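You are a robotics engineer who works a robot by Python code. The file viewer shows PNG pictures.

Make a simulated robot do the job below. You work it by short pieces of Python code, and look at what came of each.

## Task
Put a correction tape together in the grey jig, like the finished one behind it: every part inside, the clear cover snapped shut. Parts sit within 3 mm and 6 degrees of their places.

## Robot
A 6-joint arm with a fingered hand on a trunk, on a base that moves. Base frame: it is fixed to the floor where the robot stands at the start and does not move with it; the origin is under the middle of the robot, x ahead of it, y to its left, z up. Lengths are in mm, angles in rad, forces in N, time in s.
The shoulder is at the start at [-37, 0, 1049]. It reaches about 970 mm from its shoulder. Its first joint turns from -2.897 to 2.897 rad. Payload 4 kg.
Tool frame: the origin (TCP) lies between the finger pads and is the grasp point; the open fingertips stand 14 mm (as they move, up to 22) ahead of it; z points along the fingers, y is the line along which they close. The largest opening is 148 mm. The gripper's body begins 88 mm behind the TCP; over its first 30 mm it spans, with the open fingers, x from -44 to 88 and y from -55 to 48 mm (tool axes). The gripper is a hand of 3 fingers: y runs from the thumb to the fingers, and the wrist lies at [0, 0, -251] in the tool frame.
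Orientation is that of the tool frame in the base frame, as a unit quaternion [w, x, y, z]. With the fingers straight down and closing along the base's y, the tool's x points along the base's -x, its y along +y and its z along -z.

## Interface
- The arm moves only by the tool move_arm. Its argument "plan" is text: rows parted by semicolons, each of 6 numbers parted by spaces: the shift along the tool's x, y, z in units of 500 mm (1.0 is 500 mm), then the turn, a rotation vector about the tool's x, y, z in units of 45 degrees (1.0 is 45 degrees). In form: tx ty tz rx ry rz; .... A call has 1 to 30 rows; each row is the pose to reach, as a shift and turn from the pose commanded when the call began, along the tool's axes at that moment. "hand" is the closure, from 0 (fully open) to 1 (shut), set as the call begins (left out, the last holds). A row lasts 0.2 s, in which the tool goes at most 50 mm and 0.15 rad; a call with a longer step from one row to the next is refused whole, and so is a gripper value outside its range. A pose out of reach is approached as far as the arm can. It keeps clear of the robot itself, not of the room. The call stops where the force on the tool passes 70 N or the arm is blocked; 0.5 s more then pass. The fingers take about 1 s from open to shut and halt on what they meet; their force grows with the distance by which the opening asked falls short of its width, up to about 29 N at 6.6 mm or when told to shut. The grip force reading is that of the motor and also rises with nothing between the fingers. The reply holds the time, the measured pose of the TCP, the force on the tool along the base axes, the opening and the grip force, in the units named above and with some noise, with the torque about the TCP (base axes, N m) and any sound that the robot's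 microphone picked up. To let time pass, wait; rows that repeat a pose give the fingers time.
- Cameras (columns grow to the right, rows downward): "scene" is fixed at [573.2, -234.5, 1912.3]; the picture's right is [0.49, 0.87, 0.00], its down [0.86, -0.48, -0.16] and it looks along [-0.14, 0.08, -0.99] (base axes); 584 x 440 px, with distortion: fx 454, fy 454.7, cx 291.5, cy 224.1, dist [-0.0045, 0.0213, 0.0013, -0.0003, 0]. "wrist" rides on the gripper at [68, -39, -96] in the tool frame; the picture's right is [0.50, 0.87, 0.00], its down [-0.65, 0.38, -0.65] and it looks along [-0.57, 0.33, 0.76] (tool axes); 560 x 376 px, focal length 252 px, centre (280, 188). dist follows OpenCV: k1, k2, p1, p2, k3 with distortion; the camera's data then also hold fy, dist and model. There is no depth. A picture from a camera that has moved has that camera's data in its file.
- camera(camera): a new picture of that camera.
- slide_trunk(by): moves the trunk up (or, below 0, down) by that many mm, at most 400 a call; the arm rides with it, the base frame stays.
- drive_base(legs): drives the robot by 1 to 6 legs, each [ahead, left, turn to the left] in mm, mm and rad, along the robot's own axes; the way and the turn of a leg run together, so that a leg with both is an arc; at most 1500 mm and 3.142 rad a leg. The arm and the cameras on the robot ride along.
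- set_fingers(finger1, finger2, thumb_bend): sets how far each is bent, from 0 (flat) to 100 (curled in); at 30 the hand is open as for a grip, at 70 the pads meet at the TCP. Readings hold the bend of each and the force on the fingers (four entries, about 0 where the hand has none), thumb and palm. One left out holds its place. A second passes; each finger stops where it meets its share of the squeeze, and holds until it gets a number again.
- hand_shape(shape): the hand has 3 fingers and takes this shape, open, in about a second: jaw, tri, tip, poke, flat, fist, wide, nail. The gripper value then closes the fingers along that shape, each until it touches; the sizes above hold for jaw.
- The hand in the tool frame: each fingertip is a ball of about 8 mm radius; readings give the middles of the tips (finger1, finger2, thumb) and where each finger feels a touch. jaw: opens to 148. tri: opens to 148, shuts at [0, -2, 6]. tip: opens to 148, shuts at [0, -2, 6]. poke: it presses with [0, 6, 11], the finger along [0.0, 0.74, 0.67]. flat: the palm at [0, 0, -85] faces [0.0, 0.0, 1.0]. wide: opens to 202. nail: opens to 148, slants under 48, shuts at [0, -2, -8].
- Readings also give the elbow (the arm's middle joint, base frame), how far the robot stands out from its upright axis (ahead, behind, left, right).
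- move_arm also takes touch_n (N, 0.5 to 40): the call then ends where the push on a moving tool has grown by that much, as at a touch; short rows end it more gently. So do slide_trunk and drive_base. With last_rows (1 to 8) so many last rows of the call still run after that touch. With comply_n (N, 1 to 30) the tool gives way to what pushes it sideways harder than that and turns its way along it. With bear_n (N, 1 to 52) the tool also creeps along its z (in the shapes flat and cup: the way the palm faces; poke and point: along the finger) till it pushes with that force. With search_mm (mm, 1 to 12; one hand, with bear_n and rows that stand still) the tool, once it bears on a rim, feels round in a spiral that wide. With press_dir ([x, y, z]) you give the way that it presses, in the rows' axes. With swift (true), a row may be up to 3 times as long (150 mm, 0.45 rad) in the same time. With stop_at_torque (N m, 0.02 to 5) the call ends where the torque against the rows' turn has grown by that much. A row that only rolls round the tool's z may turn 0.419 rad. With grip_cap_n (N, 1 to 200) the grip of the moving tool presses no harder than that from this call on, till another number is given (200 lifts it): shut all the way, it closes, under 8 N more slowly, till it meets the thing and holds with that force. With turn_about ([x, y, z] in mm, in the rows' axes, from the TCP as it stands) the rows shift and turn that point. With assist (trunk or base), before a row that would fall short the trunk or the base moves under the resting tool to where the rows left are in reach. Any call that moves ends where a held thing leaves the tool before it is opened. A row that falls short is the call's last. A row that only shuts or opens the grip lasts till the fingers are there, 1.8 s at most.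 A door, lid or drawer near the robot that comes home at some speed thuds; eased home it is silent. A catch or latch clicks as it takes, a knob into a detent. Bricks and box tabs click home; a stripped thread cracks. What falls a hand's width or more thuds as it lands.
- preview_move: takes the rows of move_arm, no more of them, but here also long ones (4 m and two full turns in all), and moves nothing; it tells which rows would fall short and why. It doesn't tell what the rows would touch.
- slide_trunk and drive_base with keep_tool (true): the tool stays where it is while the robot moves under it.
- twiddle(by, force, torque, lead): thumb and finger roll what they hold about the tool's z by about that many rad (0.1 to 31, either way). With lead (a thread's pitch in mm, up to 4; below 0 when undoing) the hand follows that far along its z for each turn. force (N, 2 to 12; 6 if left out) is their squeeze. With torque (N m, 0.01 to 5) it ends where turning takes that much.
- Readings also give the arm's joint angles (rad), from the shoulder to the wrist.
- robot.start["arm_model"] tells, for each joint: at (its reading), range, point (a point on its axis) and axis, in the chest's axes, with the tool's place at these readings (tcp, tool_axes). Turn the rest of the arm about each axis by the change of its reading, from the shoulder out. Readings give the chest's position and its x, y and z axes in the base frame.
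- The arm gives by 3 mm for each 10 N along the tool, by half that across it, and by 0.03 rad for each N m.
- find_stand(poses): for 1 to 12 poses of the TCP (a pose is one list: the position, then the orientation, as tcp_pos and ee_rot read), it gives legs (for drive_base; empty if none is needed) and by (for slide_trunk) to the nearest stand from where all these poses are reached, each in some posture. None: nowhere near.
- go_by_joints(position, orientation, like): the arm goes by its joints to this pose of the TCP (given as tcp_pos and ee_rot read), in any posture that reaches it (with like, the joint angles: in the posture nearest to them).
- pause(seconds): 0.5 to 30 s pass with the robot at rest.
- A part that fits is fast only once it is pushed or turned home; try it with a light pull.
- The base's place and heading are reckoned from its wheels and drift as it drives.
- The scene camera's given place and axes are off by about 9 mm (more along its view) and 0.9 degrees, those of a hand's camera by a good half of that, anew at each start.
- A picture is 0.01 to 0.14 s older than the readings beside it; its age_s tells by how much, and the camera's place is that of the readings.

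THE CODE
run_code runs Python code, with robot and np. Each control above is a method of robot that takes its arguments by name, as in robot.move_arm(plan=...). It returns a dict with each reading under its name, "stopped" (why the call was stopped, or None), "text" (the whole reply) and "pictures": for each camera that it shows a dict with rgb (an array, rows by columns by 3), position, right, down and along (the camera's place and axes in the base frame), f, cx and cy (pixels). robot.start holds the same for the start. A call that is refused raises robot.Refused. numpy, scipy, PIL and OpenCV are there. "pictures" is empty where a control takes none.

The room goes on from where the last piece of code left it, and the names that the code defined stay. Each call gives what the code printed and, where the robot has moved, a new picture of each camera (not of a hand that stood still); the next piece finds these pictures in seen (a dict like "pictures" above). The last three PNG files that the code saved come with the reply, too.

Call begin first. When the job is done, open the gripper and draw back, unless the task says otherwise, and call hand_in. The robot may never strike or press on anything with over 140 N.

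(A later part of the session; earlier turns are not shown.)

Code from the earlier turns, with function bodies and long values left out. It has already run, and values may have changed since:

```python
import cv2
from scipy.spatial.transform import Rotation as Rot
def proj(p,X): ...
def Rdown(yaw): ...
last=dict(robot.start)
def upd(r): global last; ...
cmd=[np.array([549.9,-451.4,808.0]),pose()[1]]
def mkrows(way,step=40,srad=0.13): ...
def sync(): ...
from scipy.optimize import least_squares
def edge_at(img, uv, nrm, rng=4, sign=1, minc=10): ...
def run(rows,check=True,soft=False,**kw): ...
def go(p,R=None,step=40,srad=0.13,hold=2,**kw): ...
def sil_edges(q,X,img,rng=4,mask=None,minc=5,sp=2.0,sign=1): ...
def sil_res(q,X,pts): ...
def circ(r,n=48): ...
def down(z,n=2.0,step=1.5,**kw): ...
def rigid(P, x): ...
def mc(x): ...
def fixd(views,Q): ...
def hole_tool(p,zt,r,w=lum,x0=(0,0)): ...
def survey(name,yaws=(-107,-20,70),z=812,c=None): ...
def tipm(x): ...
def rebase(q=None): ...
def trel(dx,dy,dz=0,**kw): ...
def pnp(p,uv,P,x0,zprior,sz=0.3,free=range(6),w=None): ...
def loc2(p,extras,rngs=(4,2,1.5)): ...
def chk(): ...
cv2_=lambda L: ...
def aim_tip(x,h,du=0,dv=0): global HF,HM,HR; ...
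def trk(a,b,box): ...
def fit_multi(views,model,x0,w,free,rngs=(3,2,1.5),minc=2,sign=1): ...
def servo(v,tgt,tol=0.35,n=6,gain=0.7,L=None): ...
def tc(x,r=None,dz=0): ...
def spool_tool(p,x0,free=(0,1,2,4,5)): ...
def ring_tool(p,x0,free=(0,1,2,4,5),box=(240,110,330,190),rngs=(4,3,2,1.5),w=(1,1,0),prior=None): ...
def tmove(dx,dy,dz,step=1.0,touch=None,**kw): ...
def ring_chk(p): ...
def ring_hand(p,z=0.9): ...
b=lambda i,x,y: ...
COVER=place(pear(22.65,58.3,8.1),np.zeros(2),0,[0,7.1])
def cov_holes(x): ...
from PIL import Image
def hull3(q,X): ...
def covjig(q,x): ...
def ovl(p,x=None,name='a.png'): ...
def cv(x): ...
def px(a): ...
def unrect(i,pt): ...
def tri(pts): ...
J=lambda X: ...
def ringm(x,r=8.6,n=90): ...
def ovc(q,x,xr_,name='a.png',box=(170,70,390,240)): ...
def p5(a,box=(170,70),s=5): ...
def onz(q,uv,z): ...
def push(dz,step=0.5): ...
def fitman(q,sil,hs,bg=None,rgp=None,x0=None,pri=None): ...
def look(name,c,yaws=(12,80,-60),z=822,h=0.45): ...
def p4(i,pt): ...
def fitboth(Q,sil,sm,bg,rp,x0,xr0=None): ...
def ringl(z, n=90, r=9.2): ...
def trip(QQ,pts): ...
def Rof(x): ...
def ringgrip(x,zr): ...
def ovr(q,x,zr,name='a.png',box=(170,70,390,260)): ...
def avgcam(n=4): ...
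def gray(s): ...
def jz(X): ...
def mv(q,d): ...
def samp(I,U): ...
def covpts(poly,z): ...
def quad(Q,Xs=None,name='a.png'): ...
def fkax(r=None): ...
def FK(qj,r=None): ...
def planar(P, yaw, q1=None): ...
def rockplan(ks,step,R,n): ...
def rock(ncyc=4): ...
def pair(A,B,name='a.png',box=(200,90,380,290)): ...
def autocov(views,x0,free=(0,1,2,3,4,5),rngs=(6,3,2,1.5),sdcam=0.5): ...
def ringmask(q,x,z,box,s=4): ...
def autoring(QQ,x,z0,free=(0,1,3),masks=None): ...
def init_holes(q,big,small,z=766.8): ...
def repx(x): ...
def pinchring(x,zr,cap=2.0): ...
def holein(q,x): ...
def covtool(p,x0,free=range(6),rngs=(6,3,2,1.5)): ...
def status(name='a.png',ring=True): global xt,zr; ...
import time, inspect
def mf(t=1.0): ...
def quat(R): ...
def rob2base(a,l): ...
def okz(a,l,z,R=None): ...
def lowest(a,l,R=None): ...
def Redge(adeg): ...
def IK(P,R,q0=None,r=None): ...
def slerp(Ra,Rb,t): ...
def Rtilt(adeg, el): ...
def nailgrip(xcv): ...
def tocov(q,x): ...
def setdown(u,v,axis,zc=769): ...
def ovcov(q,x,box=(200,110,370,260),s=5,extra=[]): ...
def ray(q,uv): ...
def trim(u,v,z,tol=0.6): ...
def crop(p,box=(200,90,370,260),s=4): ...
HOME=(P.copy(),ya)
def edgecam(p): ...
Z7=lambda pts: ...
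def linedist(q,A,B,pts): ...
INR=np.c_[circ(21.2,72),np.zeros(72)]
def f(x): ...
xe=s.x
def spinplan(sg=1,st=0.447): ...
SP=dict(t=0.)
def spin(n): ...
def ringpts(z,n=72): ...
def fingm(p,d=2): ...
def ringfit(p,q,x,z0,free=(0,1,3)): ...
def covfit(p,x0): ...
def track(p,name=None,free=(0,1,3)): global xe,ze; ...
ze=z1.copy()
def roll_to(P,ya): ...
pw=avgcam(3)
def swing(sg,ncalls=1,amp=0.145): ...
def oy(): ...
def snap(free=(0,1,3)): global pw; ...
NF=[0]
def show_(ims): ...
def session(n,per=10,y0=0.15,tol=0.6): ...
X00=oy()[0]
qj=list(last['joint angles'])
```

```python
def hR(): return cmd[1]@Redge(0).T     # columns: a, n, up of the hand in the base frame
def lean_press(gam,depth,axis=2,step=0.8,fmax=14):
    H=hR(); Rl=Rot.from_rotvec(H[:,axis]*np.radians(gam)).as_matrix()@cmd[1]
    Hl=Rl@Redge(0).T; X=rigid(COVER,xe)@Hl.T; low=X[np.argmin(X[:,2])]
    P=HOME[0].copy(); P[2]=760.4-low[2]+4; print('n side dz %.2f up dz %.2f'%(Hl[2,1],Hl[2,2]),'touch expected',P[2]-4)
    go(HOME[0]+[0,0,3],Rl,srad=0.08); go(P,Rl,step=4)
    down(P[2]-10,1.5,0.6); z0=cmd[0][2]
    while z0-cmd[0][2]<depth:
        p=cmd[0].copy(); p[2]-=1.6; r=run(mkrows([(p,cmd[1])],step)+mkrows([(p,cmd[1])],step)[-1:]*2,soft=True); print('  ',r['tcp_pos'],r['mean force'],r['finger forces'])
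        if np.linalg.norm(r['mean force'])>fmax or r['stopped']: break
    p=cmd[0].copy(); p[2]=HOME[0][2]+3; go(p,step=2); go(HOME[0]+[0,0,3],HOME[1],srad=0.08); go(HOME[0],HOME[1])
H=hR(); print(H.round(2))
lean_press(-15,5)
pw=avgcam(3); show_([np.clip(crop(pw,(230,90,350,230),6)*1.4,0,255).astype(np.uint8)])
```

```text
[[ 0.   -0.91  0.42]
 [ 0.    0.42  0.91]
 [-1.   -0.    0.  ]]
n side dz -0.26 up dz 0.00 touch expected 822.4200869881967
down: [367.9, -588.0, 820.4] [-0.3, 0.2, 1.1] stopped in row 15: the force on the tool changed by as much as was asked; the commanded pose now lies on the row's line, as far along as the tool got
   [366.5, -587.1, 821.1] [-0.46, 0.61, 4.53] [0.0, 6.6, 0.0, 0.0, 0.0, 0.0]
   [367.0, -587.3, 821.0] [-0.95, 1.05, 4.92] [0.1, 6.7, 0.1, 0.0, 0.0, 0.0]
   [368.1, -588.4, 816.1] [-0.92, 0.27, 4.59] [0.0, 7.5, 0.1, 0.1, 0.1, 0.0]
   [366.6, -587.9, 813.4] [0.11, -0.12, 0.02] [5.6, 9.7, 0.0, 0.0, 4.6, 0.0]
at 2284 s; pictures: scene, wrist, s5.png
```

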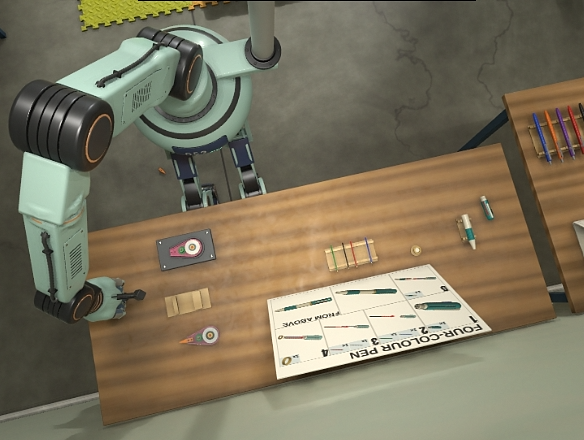

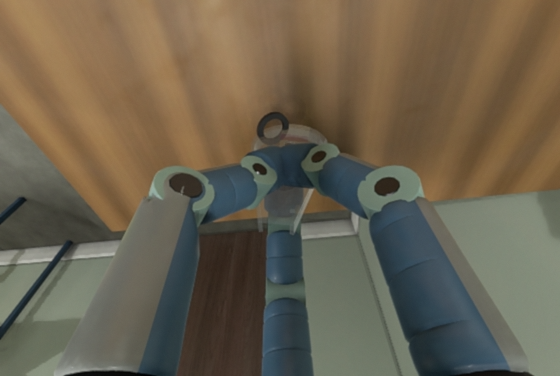

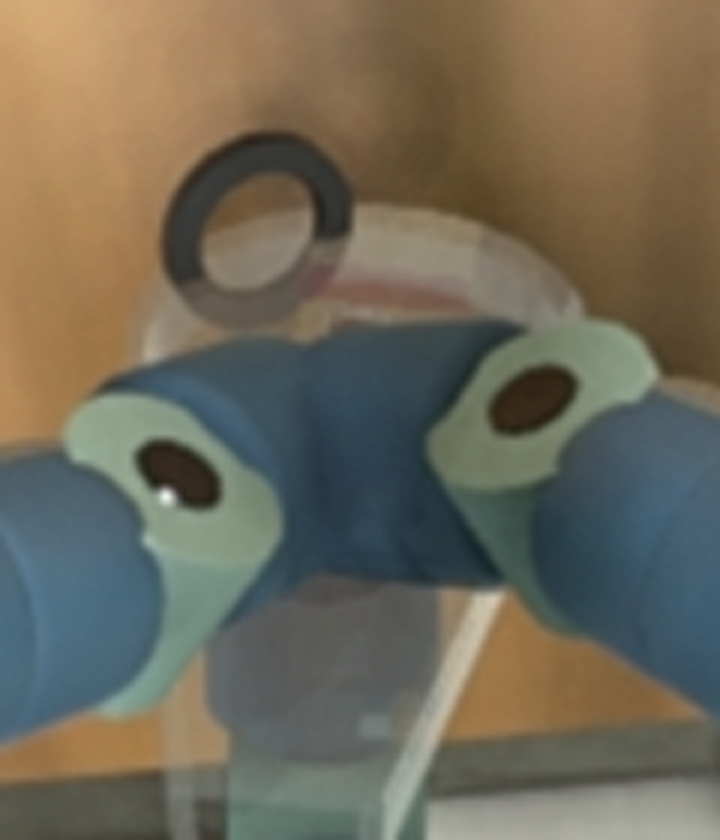

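```python
print(last['fingertips'],last['finger forces'],last.get('touch'),last['gripper_force'])
BX=(225,95,355,250)
def track(p,name=None,free=(0,1,3)):
    global xe,ze
    xe,q,inf=covfit(p,xe); ze,c=ringfit(p,q,xe,ze,free); O=rigid(np.array([[-13.8,0,5.5]]),xe)[0]
    print('t %d origin %s beta %.1f roll %.1f tilt %.1f %s | ring %s az %.0f r %.1f at %.0f cost %.0f'%(SP['t'],O.round(1),-np.degrees(xe[3]),np.degrees(xe[4]),np.degrees(xe[5]),inf,ze[:3].round(1),np.degrees(ze[3]),np.hypot(*ze[:2]),np.degrees(np.arctan2(ze[1],ze[0])),c))
    P=ringpts(ze); return ovcov(q,xe,BX,5,[rigid(P[:,k],xe) for k in (1,3)])
xe_old=xe.copy(); xe=xe+[-6.5,-3,0,np.radians(-6),0,0]
im0=np.clip(ovcov(edgecam(pw),xe,BX,5)*1.4,0,255).astype(np.uint8)
im=snap(); im=snap()
show_([im0,im,np.clip(crop(pw,BX,5)*1.4,0,255).astype(np.uint8)])
```

```text
[[3.0, -1.2, 3.7], [-6.3, 2.7, 3.8], [0.0, -4.1, 4.2]] [6.2, 9.8, 0.0, 0.0, 4.8, 0.0] [[0.3, 0.1, 7.0], [-2.9, 1.2, 5.4], [-1.3, -3.0, 6.9]] 7.5
t 510 origin [21.  -1.1 -3.9] beta 7.7 roll -1.7 tilt -4.1 (79, 0, 9, 0.11) | ring [11.5 11.4  9.8] az 36 r 16.2 at 45 cost 13
t 510 origin [20.9 -1.  -3.9] beta 7.7 roll -1.9 tilt -4.1 (81, 0, 9, 0.11) | ring [11.4 11.4  9.8] az 35 r 16.1 at 45 cost 13
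at 2285 s; pictures: scene, wrist, s6.png
```

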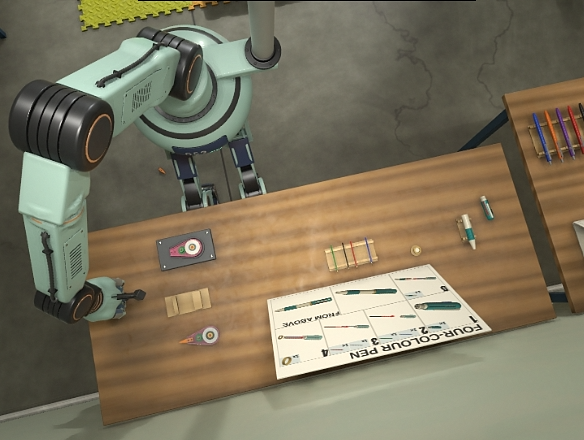

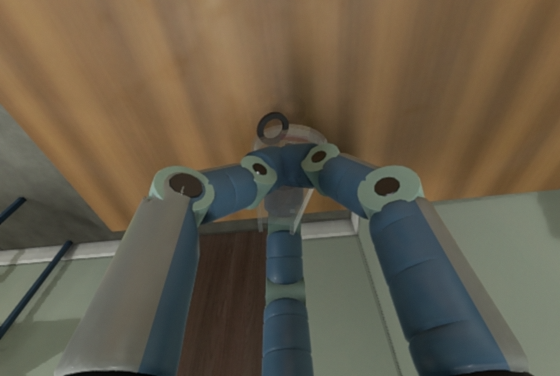

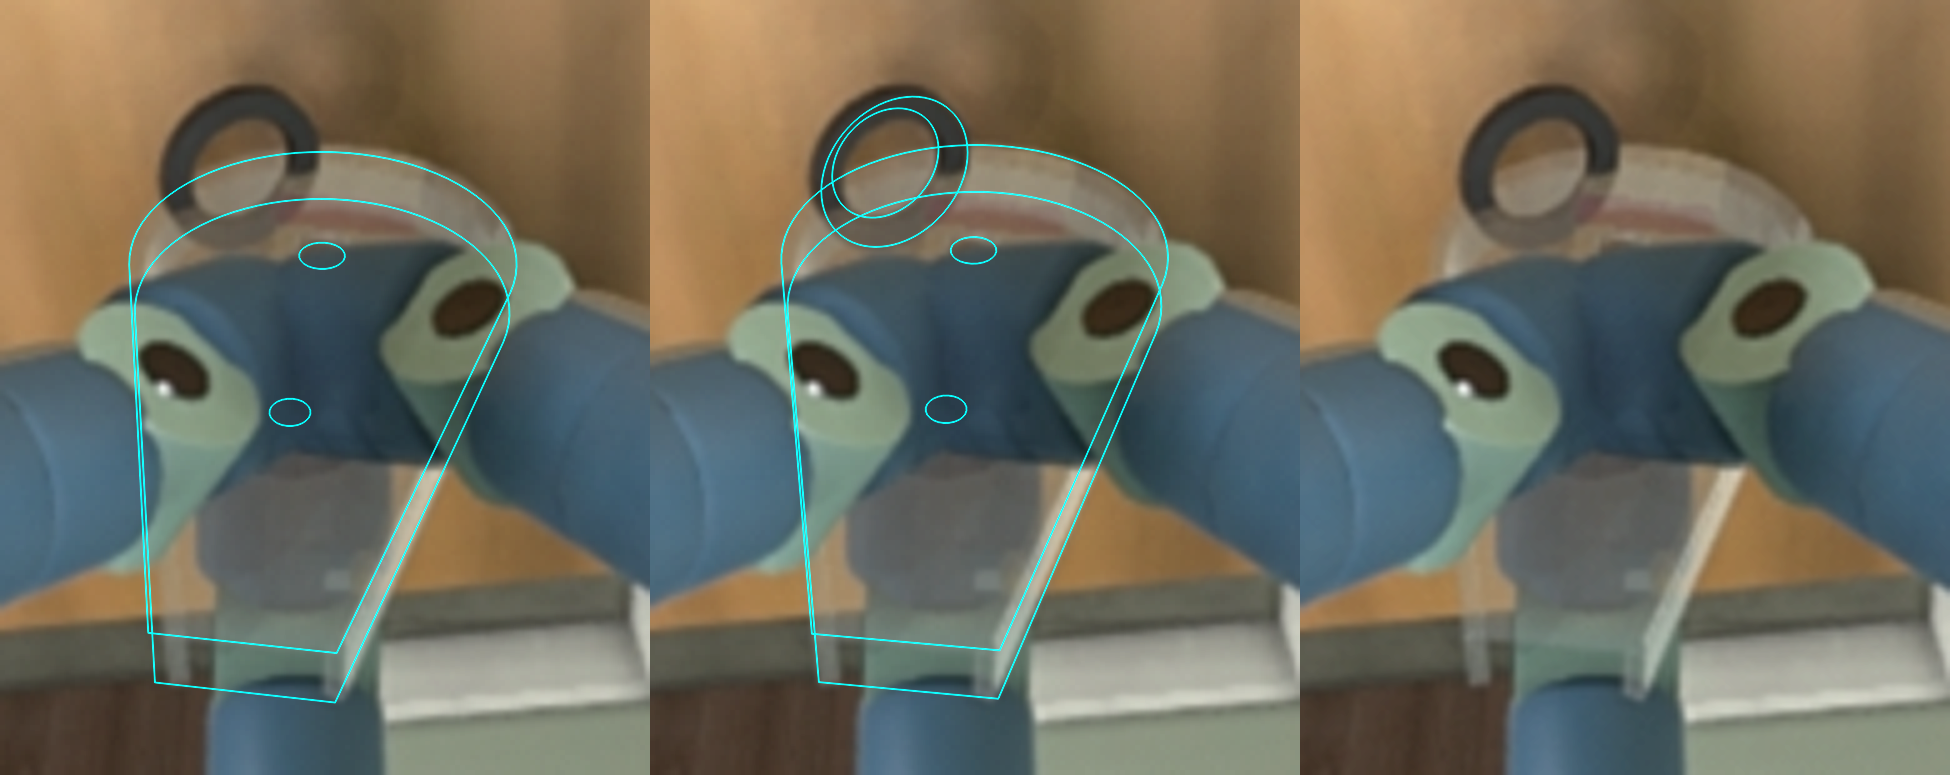

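```python
HOME[0][2]=826; go(HOME[0],HOME[1])
lean_press(-42,3)
xe=xe+[-1,-3,0,np.radians(-6),0,0]
im=snap(); im=snap(); print(last['fingertips'],last['finger forces'])
show_([im,np.clip(crop(pw,BX,5)*1.4,0,255).astype(np.uint8)])
```

```text
n side dz -0.67 up dz 0.00 touch expected 806.9760746431521
down: [367.0, -587.8, 801.5] [0.2, -1.1, 0.7] None
   [367.3, -587.3, 798.8] [-0.01, 0.58, 0.48] [7.3, 9.8, 0.1, 0.0, 5.1, 0.0]
   [367.4, -587.6, 798.5] [-0.17, 0.22, 0.33] [7.2, 9.9, 0.1, 0.0, 0.0, 0.1]
t 510 origin [20.3 -2.4 -3.2] beta 13.0 roll -3.2 tilt -3.7 (79, 0, 9, 0.09) | ring [11.3 11.3  9.8] az 35 r 15.9 at 45 cost 34
t 510 origin [20.3 -2.4 -3.3] beta 13.4 roll -2.7 tilt -3.7 (77, 0, 9, 0.08) | ring [11.3 11.3  9.8] az 36 r 16.0 at 45 cost 34
[[3.0, -1.2, 3.7], [-5.8, 1.7, 5.0], [0.6, -3.4, 3.9]] [7.9, 9.5, 0.0, 0.0, 0.0, 0.1]
at 2304 s; pictures: scene, wrist, s0.png
```

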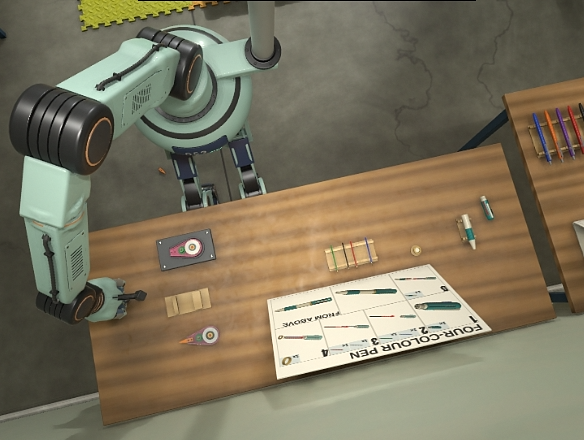

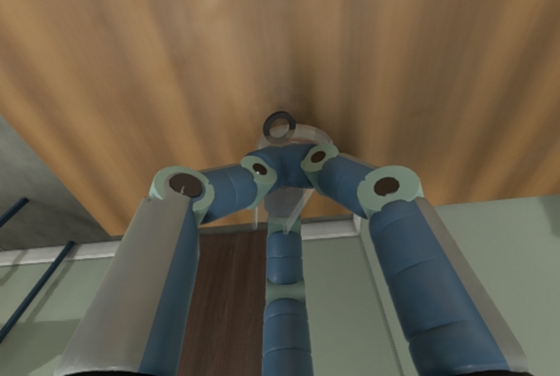

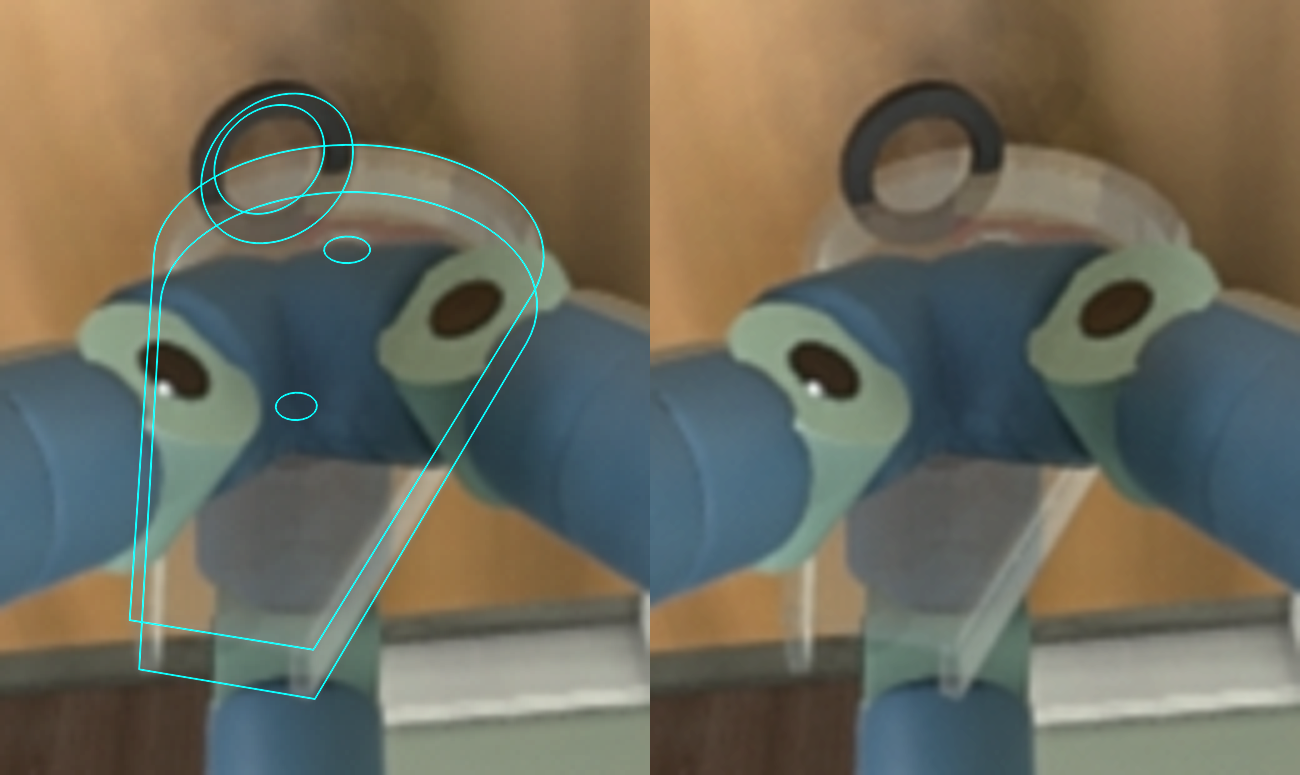

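```python
def session(n,per=10,y0=0.15,tol=0.6,lim=2.5):
    ims=[]; o0=oy().copy(); b0=xe[3]
    for k in range(n):
        d=y0-oy()[1]
        if abs(d)>tol: swing(np.sign(d),max(1,min(3,int(round(abs(d)/0.65)))))
        if not spin(per): break
        ims.append(snap())
        if np.abs(oy()-o0)[:2].max()>lim or abs(xe[3]-b0)>0.1: print('moved in hand'); break
    print(last['finger forces'],last['fingertips'],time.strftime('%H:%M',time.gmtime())); show_(ims[-2:]+[np.clip(crop(pw,BX,5)*1.4,0,255).astype(np.uint8)])
session(3,per=6,tol=9)
```

```text
t 546 origin [20.  -1.6 -1. ] beta 9.2 roll -11.9 tilt -4.1 (50, 0, 4, 0.11) | ring [13.5 12.7  9.8] az 35 r 18.5 at 43 cost 84
t 582 origin [19.6 -0.7 -1.3] beta 7.6 roll -16.3 tilt -6.6 (67, 9, 1, 0.16) | ring [12.3 11.9  9.8] az 34 r 17.1 at 44 cost 80
moved in hand
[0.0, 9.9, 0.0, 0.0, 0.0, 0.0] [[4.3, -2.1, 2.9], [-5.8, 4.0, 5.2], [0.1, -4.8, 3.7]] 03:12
at 2382 s; pictures: scene, wrist, s1.png
```

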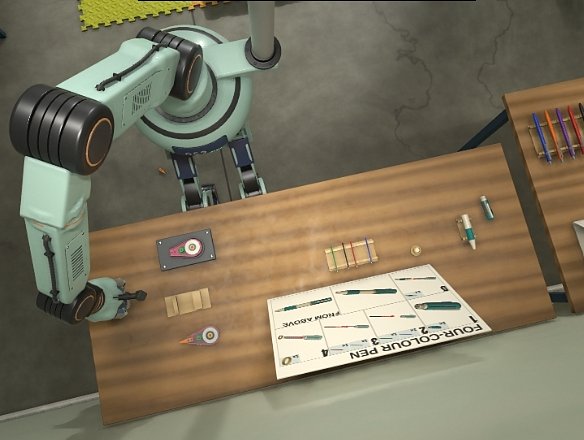

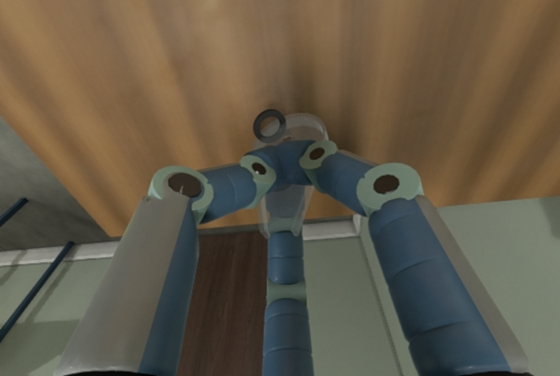

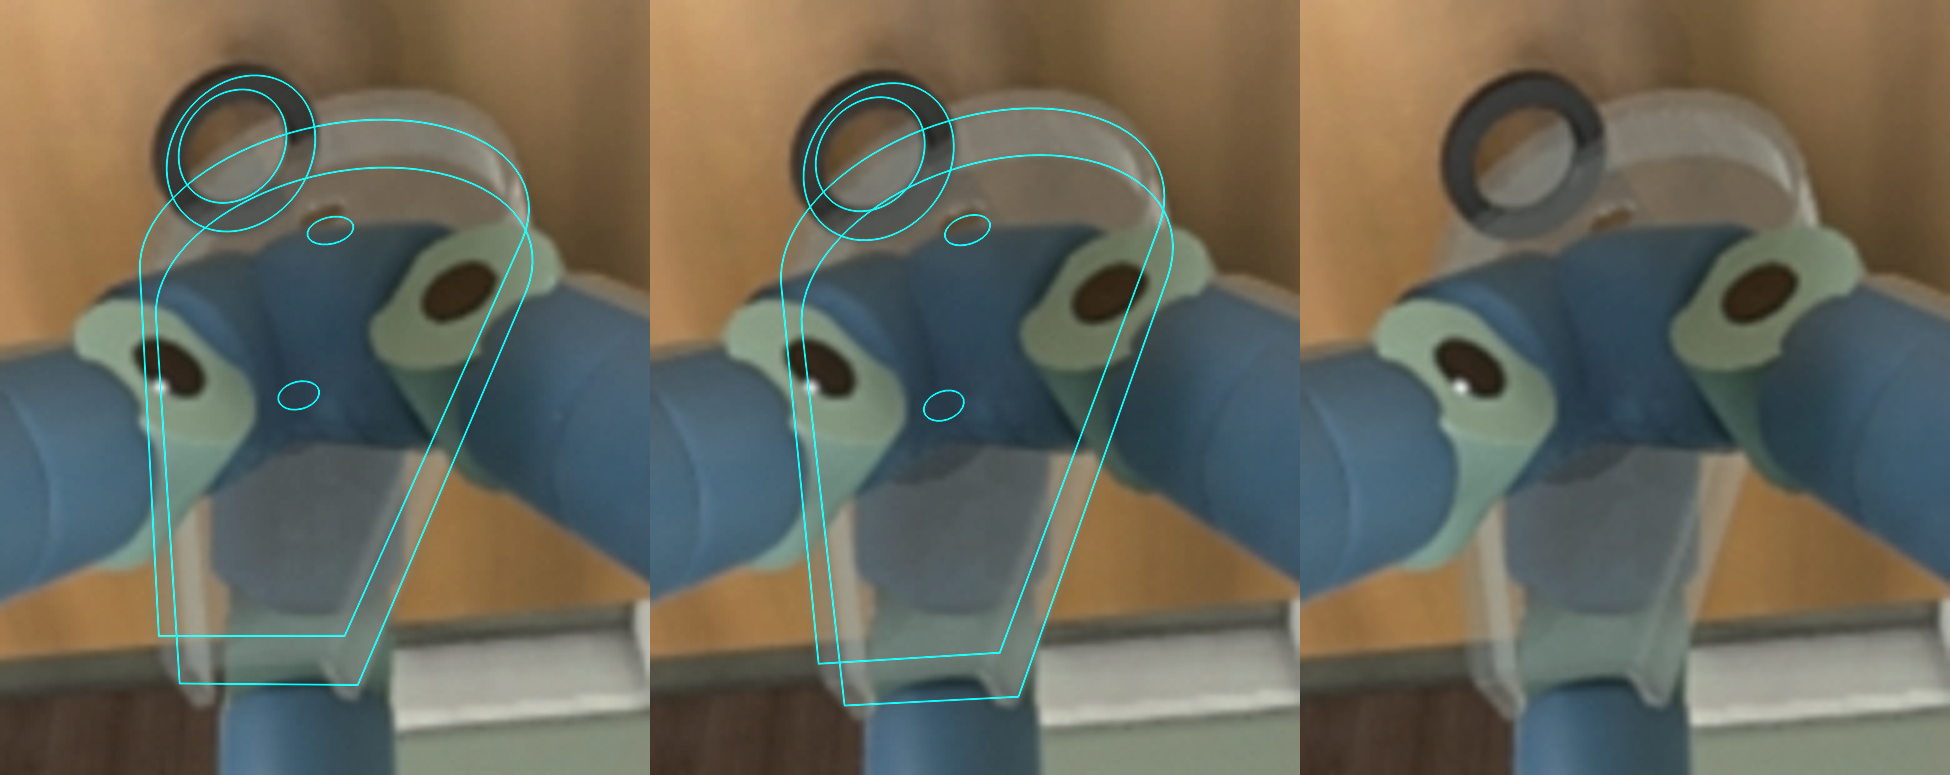

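```python
p=HOME[0].copy(); p[2]=821; go(p,step=3); print(last['bend'])
ims=[]
def sf(**kw):
    r=upd(robot.set_fingers(**kw)); print(kw,r['bend'],r['fingertips'],r['finger forces'],r['gripper_force'],r['stopped']); return r
for b in (70.5,68.5):
    sf(finger1=b,thumb_bend=b); sf(finger2=78); ims.append(np.clip(crop(avgcam(2),BX,5)*1.4,0,255).astype(np.uint8))
show_(ims)
```

```text
[73.0, 71.0, 71.0]
{'finger1': 70.5, 'thumb_bend': 70.5} [69.0, 70.0, 69.0] [[7.7, 3.9, 7.4], [-6.7, 5.2, 5.7], [-0.4, -8.0, 5.0]] [3.0, 6.3, 0.0, 0.0, 2.8, 0.1] 6.0 None
{'finger2': 78} [69.0, 69.0, 70.0] [[6.6, 5.7, 6.2], [-7.5, 5.0, 7.1], [0.0, -7.8, 7.4]] [1.5, 3.0, 0.1, 0.0, 1.0, 0.0] 2.5 None
{'finger1': 68.5, 'thumb_bend': 68.5} [68.0, 68.0, 69.0] [[9.2, 7.1, 5.9], [-8.5, 4.6, 7.1], [0.1, -12.7, 7.2]] [0.2, 0.4, 0.0, 0.0, 0.1, 0.1] 0.6 None
{'finger2': 78} [68.0, 69.0, 69.0] [[7.9, 7.0, 4.8], [-7.0, 3.7, 6.9], [0.3, -11.1, 7.0]] [2.4, 4.6, 0.0, 0.1, 1.8, 0.1] 4.7 None
at 2388 s; pictures: scene, wrist, s2.png
```

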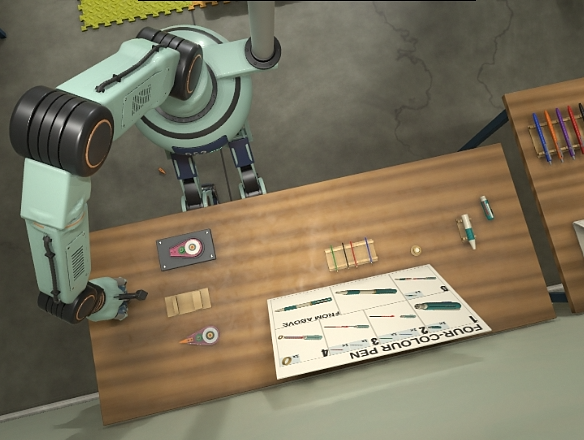

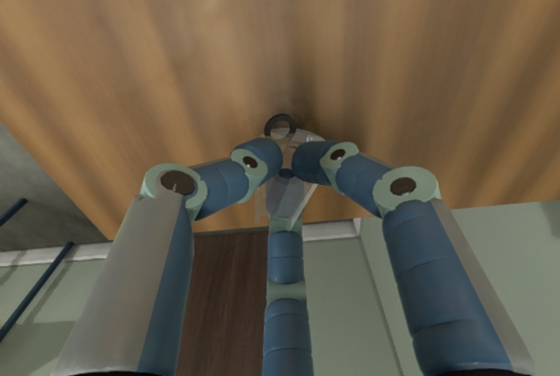

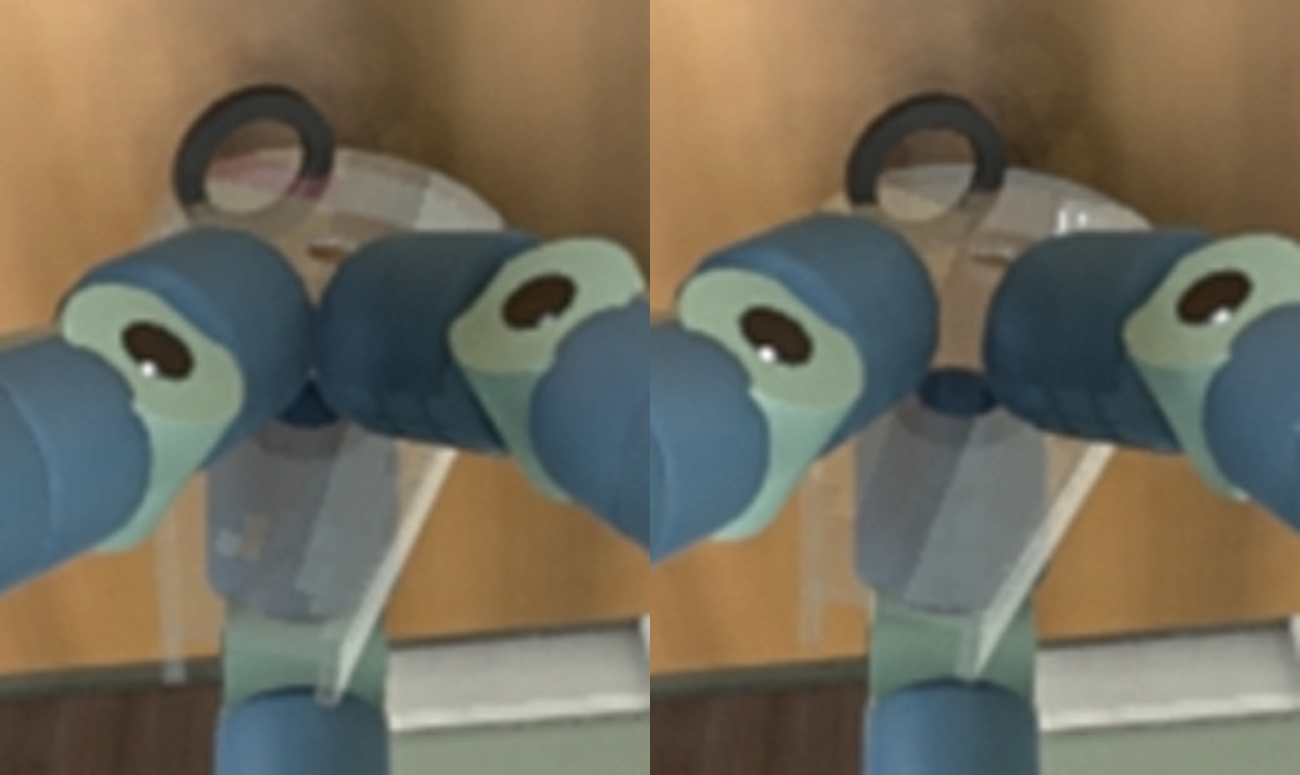

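```python
for b in (67.5,66.5):
    sf(finger1=b,thumb_bend=b); sf(finger2=80)
sf(finger2=80)
pw=avgcam(4); Image.fromarray(np.clip(crop(pw,(230,100,350,240),7)*1.5,0,255).astype(np.uint8)).save('c1.png')
```

```text
{'finger1': 67.5, 'thumb_bend': 67.5} [67.0, 68.0, 67.0] [[10.6, 9.6, 6.3], [-7.9, 4.9, 7.7], [0.0, -15.4, 7.2]] [0.4, 0.5, 0.0, 0.1, 0.1, 0.0] 0.6 None
{'finger2': 80} [68.0, 70.0, 68.0] [[8.3, 8.9, 5.9], [-5.9, 4.0, 6.0], [-0.4, -14.6, 6.3]] [2.3, 4.3, 0.0, 0.0, 1.7, 0.0] 4.0 None
{'finger1': 66.5, 'thumb_bend': 66.5} [66.0, 69.0, 65.0] [[10.3, 10.0, 6.0], [-8.3, 3.1, 7.4], [0.2, -18.0, 7.1]] [0.1, 0.4, 0.0, 0.0, 0.2, 0.0] 0.8 None
{'finger2': 80} [66.0, 70.0, 65.0] [[10.3, 10.0, 6.0], [-5.8, 4.4, 5.5], [0.3, -17.9, 6.0]] [2.4, 4.6, 0.0, 0.0, 1.9, 0.1] 4.3 None
{'finger2': 80} [66.0, 70.0, 65.0] [[10.3, 10.0, 6.0], [-5.8, 4.4, 5.5], [0.3, -17.9, 6.0]] [2.3, 4.6, 0.0, 0.1, 1.9, 0.0] 4.8 None
at 2394 s; pictures: scene, wrist, c1.png
```

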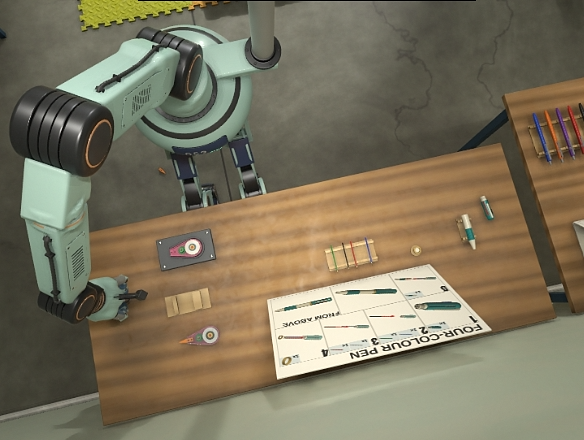

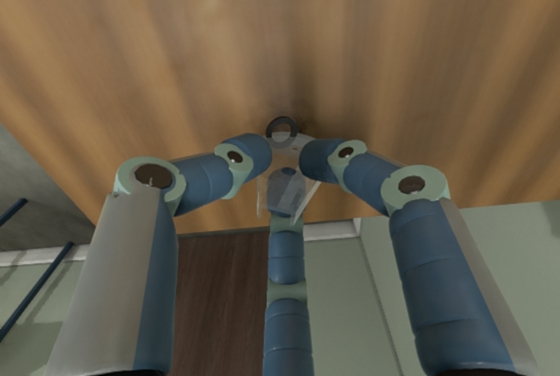

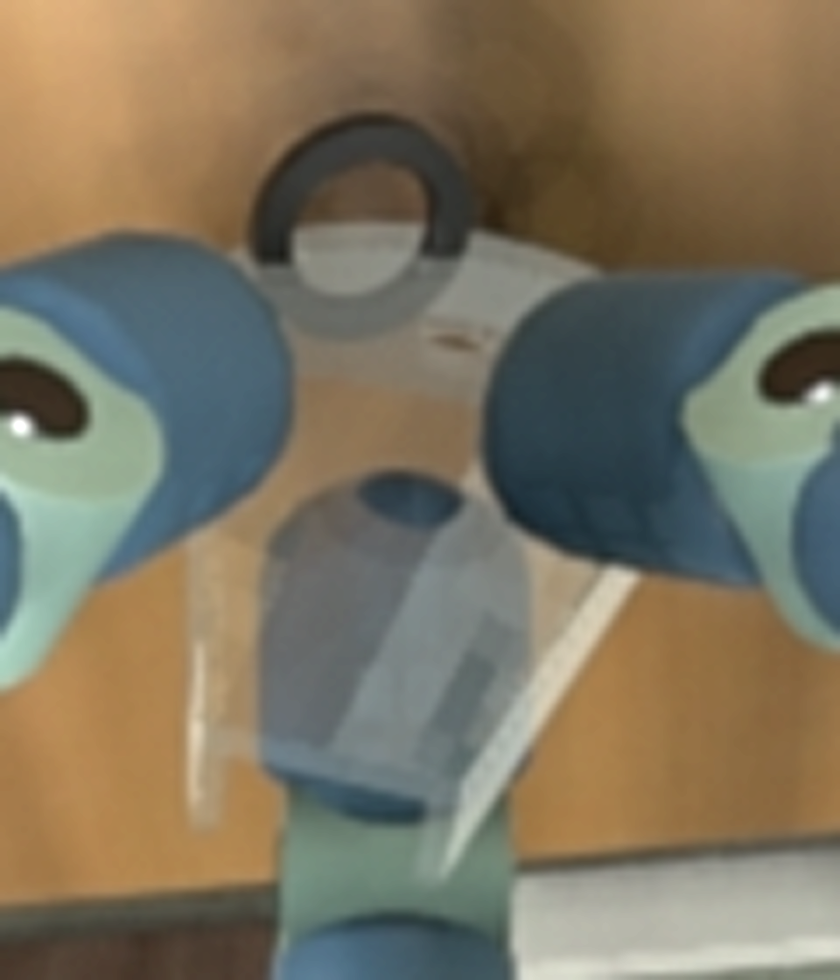

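```python
Z7=lambda pts:np.array(pts,float)/7+[230-0.43,100-0.43]
def tipsE(): return np.array(last['fingertips'])@Redge(0).T
def manfit(p,x0,sil,hole,nose,rimin=[]):
    q=edgecam(p); sil,hole,nose=Z7(sil),Z7(hole),Z7(nose); rimin=Z7(rimin) if len(rimin) else np.zeros((0,2)); T=tipsE()
    def f(x):
        N=rigid(np.array([[-58.3,8.1,6.9],[-58.3,-8.1,6.9]]),x); Rm=(Rot.from_rotvec([x[4],x[5],0])*Rot.from_rotvec([0,0,x[3]])).as_matrix(); h=(T-x[:3])@Rm[:,2]-6.5
        return np.r_[sil_res(q,rigid(COVER,x),sil),(proj(q,rigid(np.array([[0,0,6.5]]),x))-hole).ravel()*2,linedist(q,N[0],N[1],nose),sil_res(q,rigid(INR,x),rimin)*0.5,(h[0]+h[2]+2*h[1])/4/0.7,(h[0]-h[2])/2,h[[0,1,2]]*1e-3]
    s=least_squares(f,x0,x_scale='jac'); print(s.fun[:-3].round(1),'tip heights',(s.fun[-3:]*1e3).round(1)); return s.x
xe=manfit(pw,np.array([34,-6,-8,np.radians(-16),0.1,0.15]),[(330,224),(400,224),(500,235),(590,268),(240,250),(188,560),(188,700),(192,820),(640,575),(540,720),(450,865)],[(455,343)],[(265,755),(440,800)],[(320,378),(460,400)])
print(xe[:3].round(1),np.degrees(xe[3:]).round(1),oy().round(1),tipsE().round(1))
q=edgecam(pw); ze,c=ringfit(pw,q,xe,np.r_[11.2,11.4,9.8,np.radians(37),0]); print(ze[:3],np.degrees(ze[3]),c); P=ringpts(ze)
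Image.fromarray(np.clip(ovcov(q,xe,(230,100,350,240),7,[rigid(P[:,k],xe) for k in (1,3)])*1.4,0,255).astype(np.uint8)).save('c2.png')
```

```text
[ 1.   0.8  1.1  0.4  0.4 -0.9 -1.1 -0.8 -0.1 -0.9 -0.5  0.3  0.9 -0.5 -1.3 -5.  -6.2  0.7 -0.8] tip heights [ 6.4 -6.3  8. ]
[ 32.9  -5.4 -10.7] [-11.3   7.3   5.6] [19.9 -3.5 -3.7] [[  6.  -13.8   3.9]
 [  5.5  -0.9  -7.2]
 [  6.   15.4   9.2]]
[12.65 10.85  9.8 ] 32.680691970076204 93.57367445292084
at 2394 s; pictures: c2.png
```

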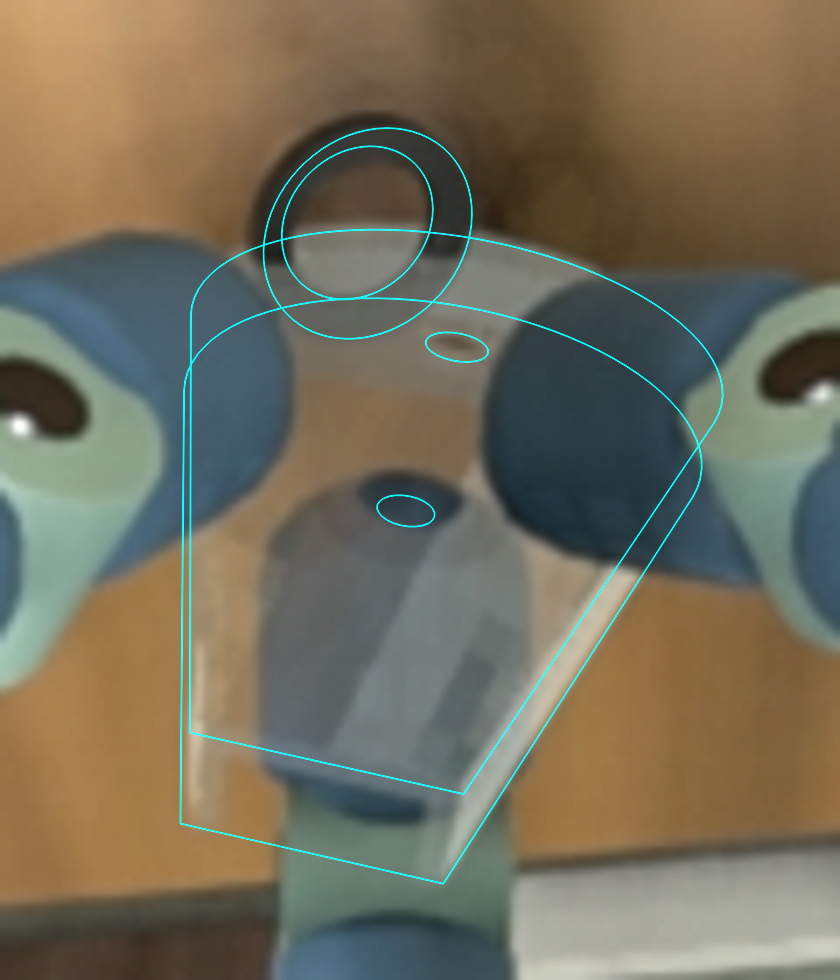

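```python
xe=manfit(pw,xe,[(330,224),(400,224),(500,235),(590,268),(240,250),(188,560),(188,700),(192,820),(640,575),(540,720),(450,865)],[(455,343)],[(265,755),(440,800)])
print(xe[:3].round(1),np.degrees(xe[3:]).round(1),oy().round(1))
def covfit(p,x0):
    q=edgecam(p); x=np.array(x0,float); im=p['rgbf']; S=100*(im[...,0]-im[...,2])/(im.sum(2)+10); Lg=im[...,0]; T=np.array(p['tips'])@Redge(0).T
    M=fingm(p,2)|cv2.dilate((im[...,0]<48).astype(np.uint8),np.ones((5,5),np.uint8))
    for rng in (3,2,1.5):
        E=sil_edges(q,rigid(COVER,x),S,rng,M,1.0,1.0,1)
        Eh=sil_edges(q,rigid(np.c_[circ(2.4,24),np.full(24,6.5)],x),-S,rng,M,0.7,1.0,1)
        N=rigid(np.c_[np.full(9,-58.3),np.linspace(-4,4,9),np.full(9,6.7)],x); U=proj(q,N); d=U[-1]-U[0]; n=np.array([-d[1],d[0]])/np.linalg.norm(d); n*=np.sign(n[1])
        o=edge_at(-Lg,U,np.tile(n,(9,1)),rng,1,1.5); En=(U+o[:,None]*n)[~np.isnan(o)]
        def f(x):
            N=rigid(np.array([[-58.3,8.1,6.7],[-58.3,-8.1,6.7]]),x); H=rigid(np.c_[circ(2.4,24),np.full(24,6.5)],x)
            Rm=(Rot.from_rotvec([x[4],x[5],0])*Rot.from_rotvec([0,0,x[3]])).as_matrix(); h=(T-x[:3])@Rm[:,2]-6.5
            return np.r_[sil_res(q,rigid(COVER,x),E)/.4,sil_res(q,H,Eh)/0.8,linedist(q,N[0],N[1],En)/.4,[(h[0]+h[2]+2*h[1])/4/0.8]*3,[(h[0]-h[2])/2]*2]
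        s=least_squares(f,x,loss='cauchy',x_scale='jac'); x=s.x
    return x,q,(len(E),len(Eh),len(En),round(float(np.median(np.abs(s.fun))*.4),2))
HOME[0][2]=824; go(HOME[0],HOME[1]); ze[:2]=[11.2,11.4]; ze[3]=np.radians(36)
snap(); session(2,per=5,tol=9)
```

```text
[-0.1 -0.2  0.4 -0.1 -0.5 -0.8 -0.9 -0.6  0.1 -0.8 -0.5  0.5 -0.1 -0.4 -0.8  1.  -0.5] tip heights [ 6.9 -6.   7.9]
[ 33.5  -5.4 -10.7] [-11.2   8.3   4.7] [20.5 -3.6 -3.8]
t 582 origin [20.7 -3.8 -4.1] beta 11.3 roll 7.9 tilt 4.1 (104, 17, 8, 0.12) | ring [10.9 11.   9.8] az 34 r 15.5 at 45 cost 58
t 612 origin [20.2 -4.6 -4.3] beta 12.3 roll 10.3 tilt 1.8 (110, 14, 7, 0.07) | ring [10.5 11.   9.8] az 33 r 15.3 at 46 cost 55
t 642 origin [20.  -5.  -5.3] beta 13.4 roll 11.7 tilt 0.9 (109, 8, 8, 0.1) | ring [10.6 11.   9.8] az 31 r 15.3 at 46 cost 52
[1.4, 3.5, 0.0, 0.0, 1.1, 0.0] [[8.7, 8.5, 5.9], [-5.6, 3.5, 4.8], [-0.2, -16.0, 4.6]] 03:16
at 2461 s; pictures: scene, wrist, s3.png
```

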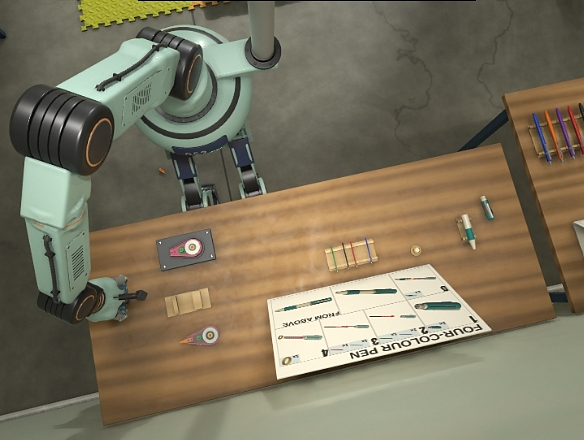

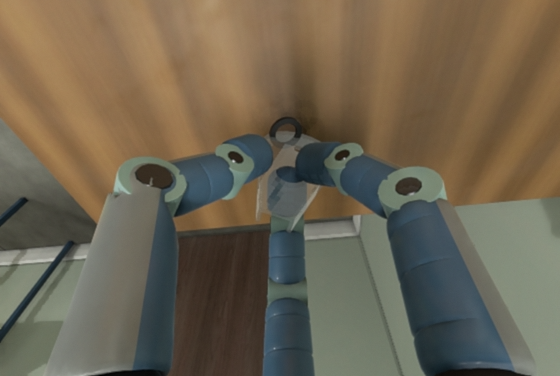

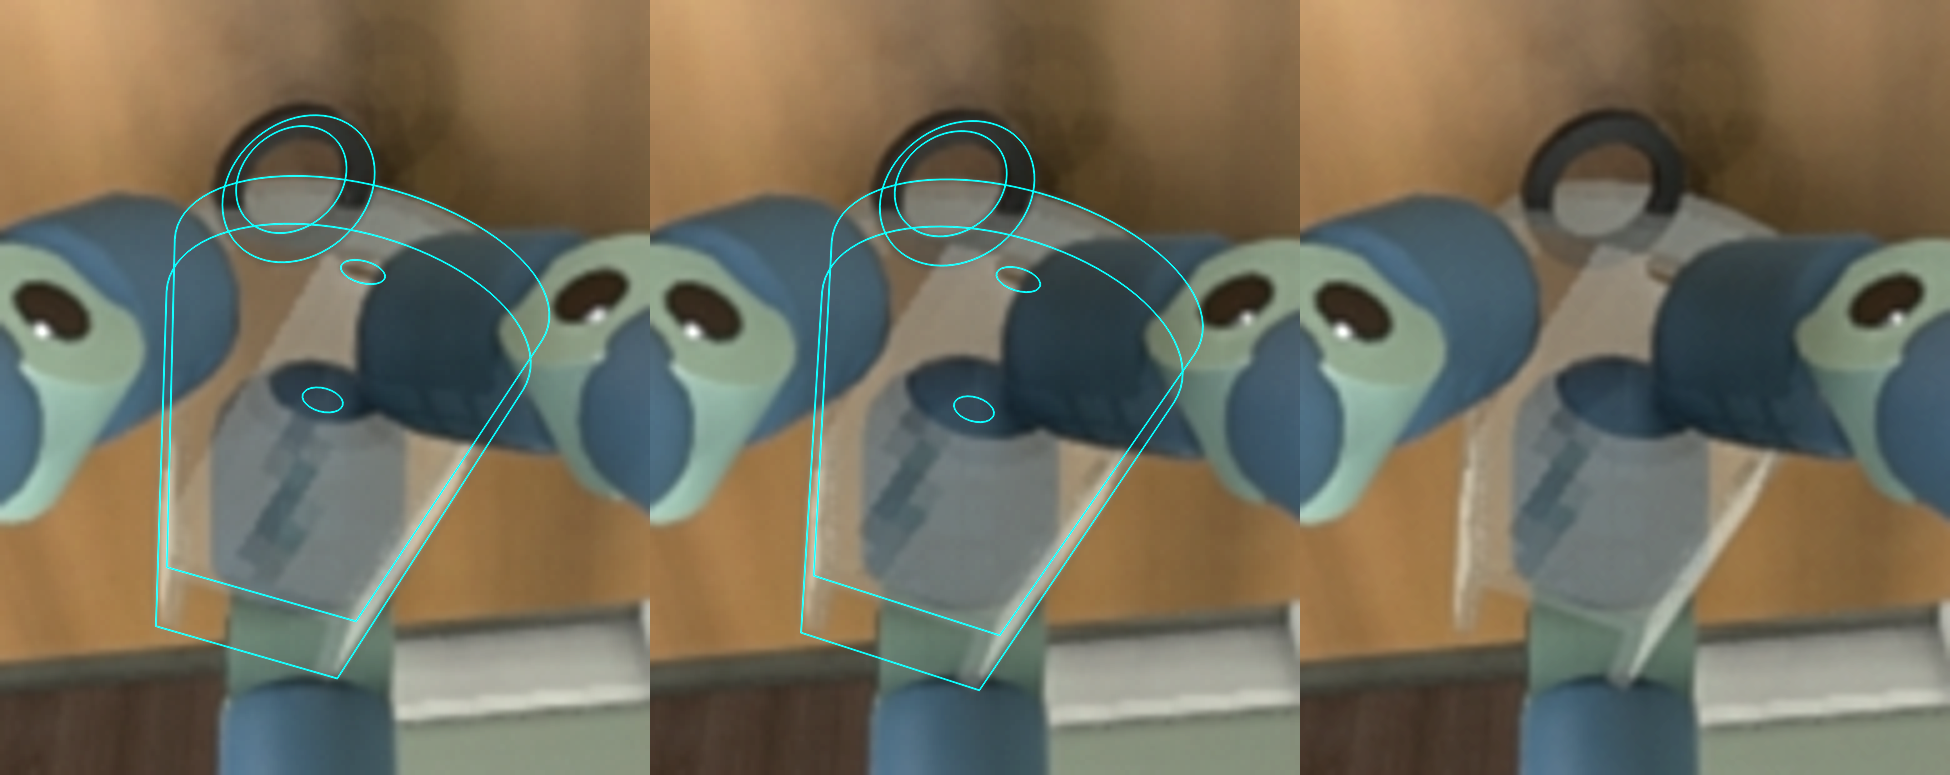

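```python
ims=[]
for n in (3,4):
    swing(+1,n); xe[1]+=0.65*n; ims.append(snap()); print(last['finger forces'],last['fingertips'])
show_(ims+[np.clip(crop(pw,BX,5)*1.4,0,255).astype(np.uint8)])
```

```text
t 642 origin [19.4 -3.5 -4.7] beta -346.9 roll 10.0 tilt 1.5 (103, 13, 9, 0.11) | ring [10.7 10.8  9.8] az 31 r 15.2 at 45 cost 51
[1.7, 3.9, 0.0, 0.1, 1.1, 0.0] [[8.7, 8.5, 5.9], [-5.6, 3.5, 4.8], [-0.2, -16.0, 4.6]]
Traceback (most recent call last):
  File "code220", line 3, in <module>
    swing(+1,n); xe[1]+=0.65*n; ims.append(snap()); print(last['finger forces'],last['fingertips'])
    ~~~~~^^^^^^
  File "code208", line 10, in swing
    for i in range(ncalls): r=run(rows,swift=True)
                              ~~~^^^^^^^^^^^^^^^^^
  File "code26", line 18, in run
    raise Halt(r['text'])
Halt: time_s: 2514.0
tcp_pos: [383.5, -575.4, 853.4]
ee_rot: [0.001, -0.128, 0.992, 0.0]
ft_force: [-0.1, 0.0, -0.3]
torque: [0.0, 0.0, 0.0]
gripper_width: 15.2
gripper_force: 2.6
shape: fingers
bend: [66.0, 71.0, 65.0]
finger forces: [1.0, 1.9, 0.0, 0.0, 0.9, 0.0]
fingertips: [[11.1, 10.3, 6.4], [-4.3, 3.1, 4.1], [0.2, -16.8, 6.0]]
touch: [[5.5, 13.2, 6.2], [-0.5, 2.4, 5.3], [-5.3, -12.6, 6.7]]
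joint angles: [0.517, 0.436, 0.0, 1.822, 0.133, 0.731, -2.73]
elbow: [219.9, -375.0, 1337.1]
joints allow a turn about the tool's z of: [5.76, -0.175]
trunk travel left (down, up): [-201.0, 116.0]
robot x, y, heading: [67.3, -230.9, -0.292]
stands out: [462.0, 308.0, 357.0, 335.0]
chest position: [5.1, -211.4, 1055.5]
chest axes: [[0.9417, -0.2848, -0.1793], [0.2893, 0.9572, -0.0009], [0.1719, -0.051, 0.9838]]
stops so far: 1, the hardest at 78 N
stopped in row 14: the held thing left the tool; the commanded pose is now the measured one
at 2514 s; pictures: scene, wrist
```

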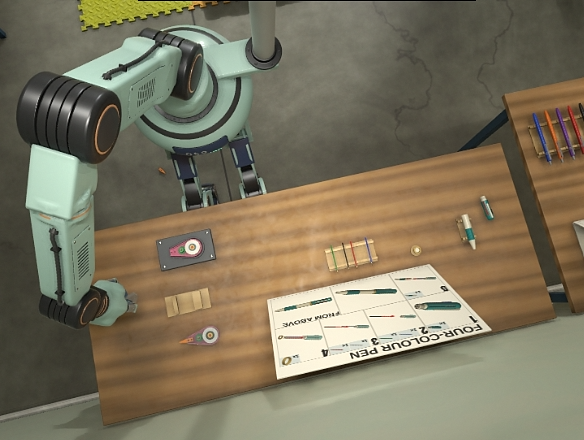

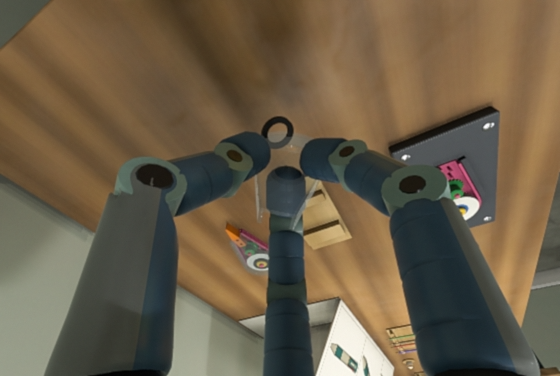

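```python
sf(finger2=82)
xe[3]=(xe[3]+np.pi)%(2*np.pi)-np.pi
P=HOME[0]+[15,13,30]; roll_to(P,HOME[1]); go(HOME[0],HOME[1],step=20)
xe[1]+=2.5; im=snap(); im=snap(); print(last['finger forces'],last['fingertips'])
show_([im,np.clip(crop(pw,BX,5)*1.4,0,255).astype(np.uint8)])
```

```text
{'finger2': 82} [65.0, 72.0, 65.0] [[13.1, 9.5, 6.6], [-2.9, 1.6, 3.5], [0.6, -21.2, 7.8]] [0.9, 1.8, 0.1, 0.0, 0.5, 0.0] 1.6 None
t 642 origin [17.8 -3.   0.1] beta -72709.9 roll 8.7 tilt 4.4 (112, 7, 5, 0.08) | ring [ 9.7 10.6  9.8] az 32 r 14.4 at 48 cost 52
t 642 origin [18.9 -2.9 -1.6] beta -72709.8 roll 8.9 tilt 2.5 (122, 20, 7, 0.1) | ring [10.6 10.7  9.8] az 30 r 15.1 at 45 cost 50
[0.8, 1.9, 0.1, 0.0, 0.5, 0.0] [[13.1, 9.5, 6.6], [-2.9, 1.6, 3.5], [0.6, -21.2, 7.8]]
at 2522 s; pictures: scene, wrist, s4.png
```

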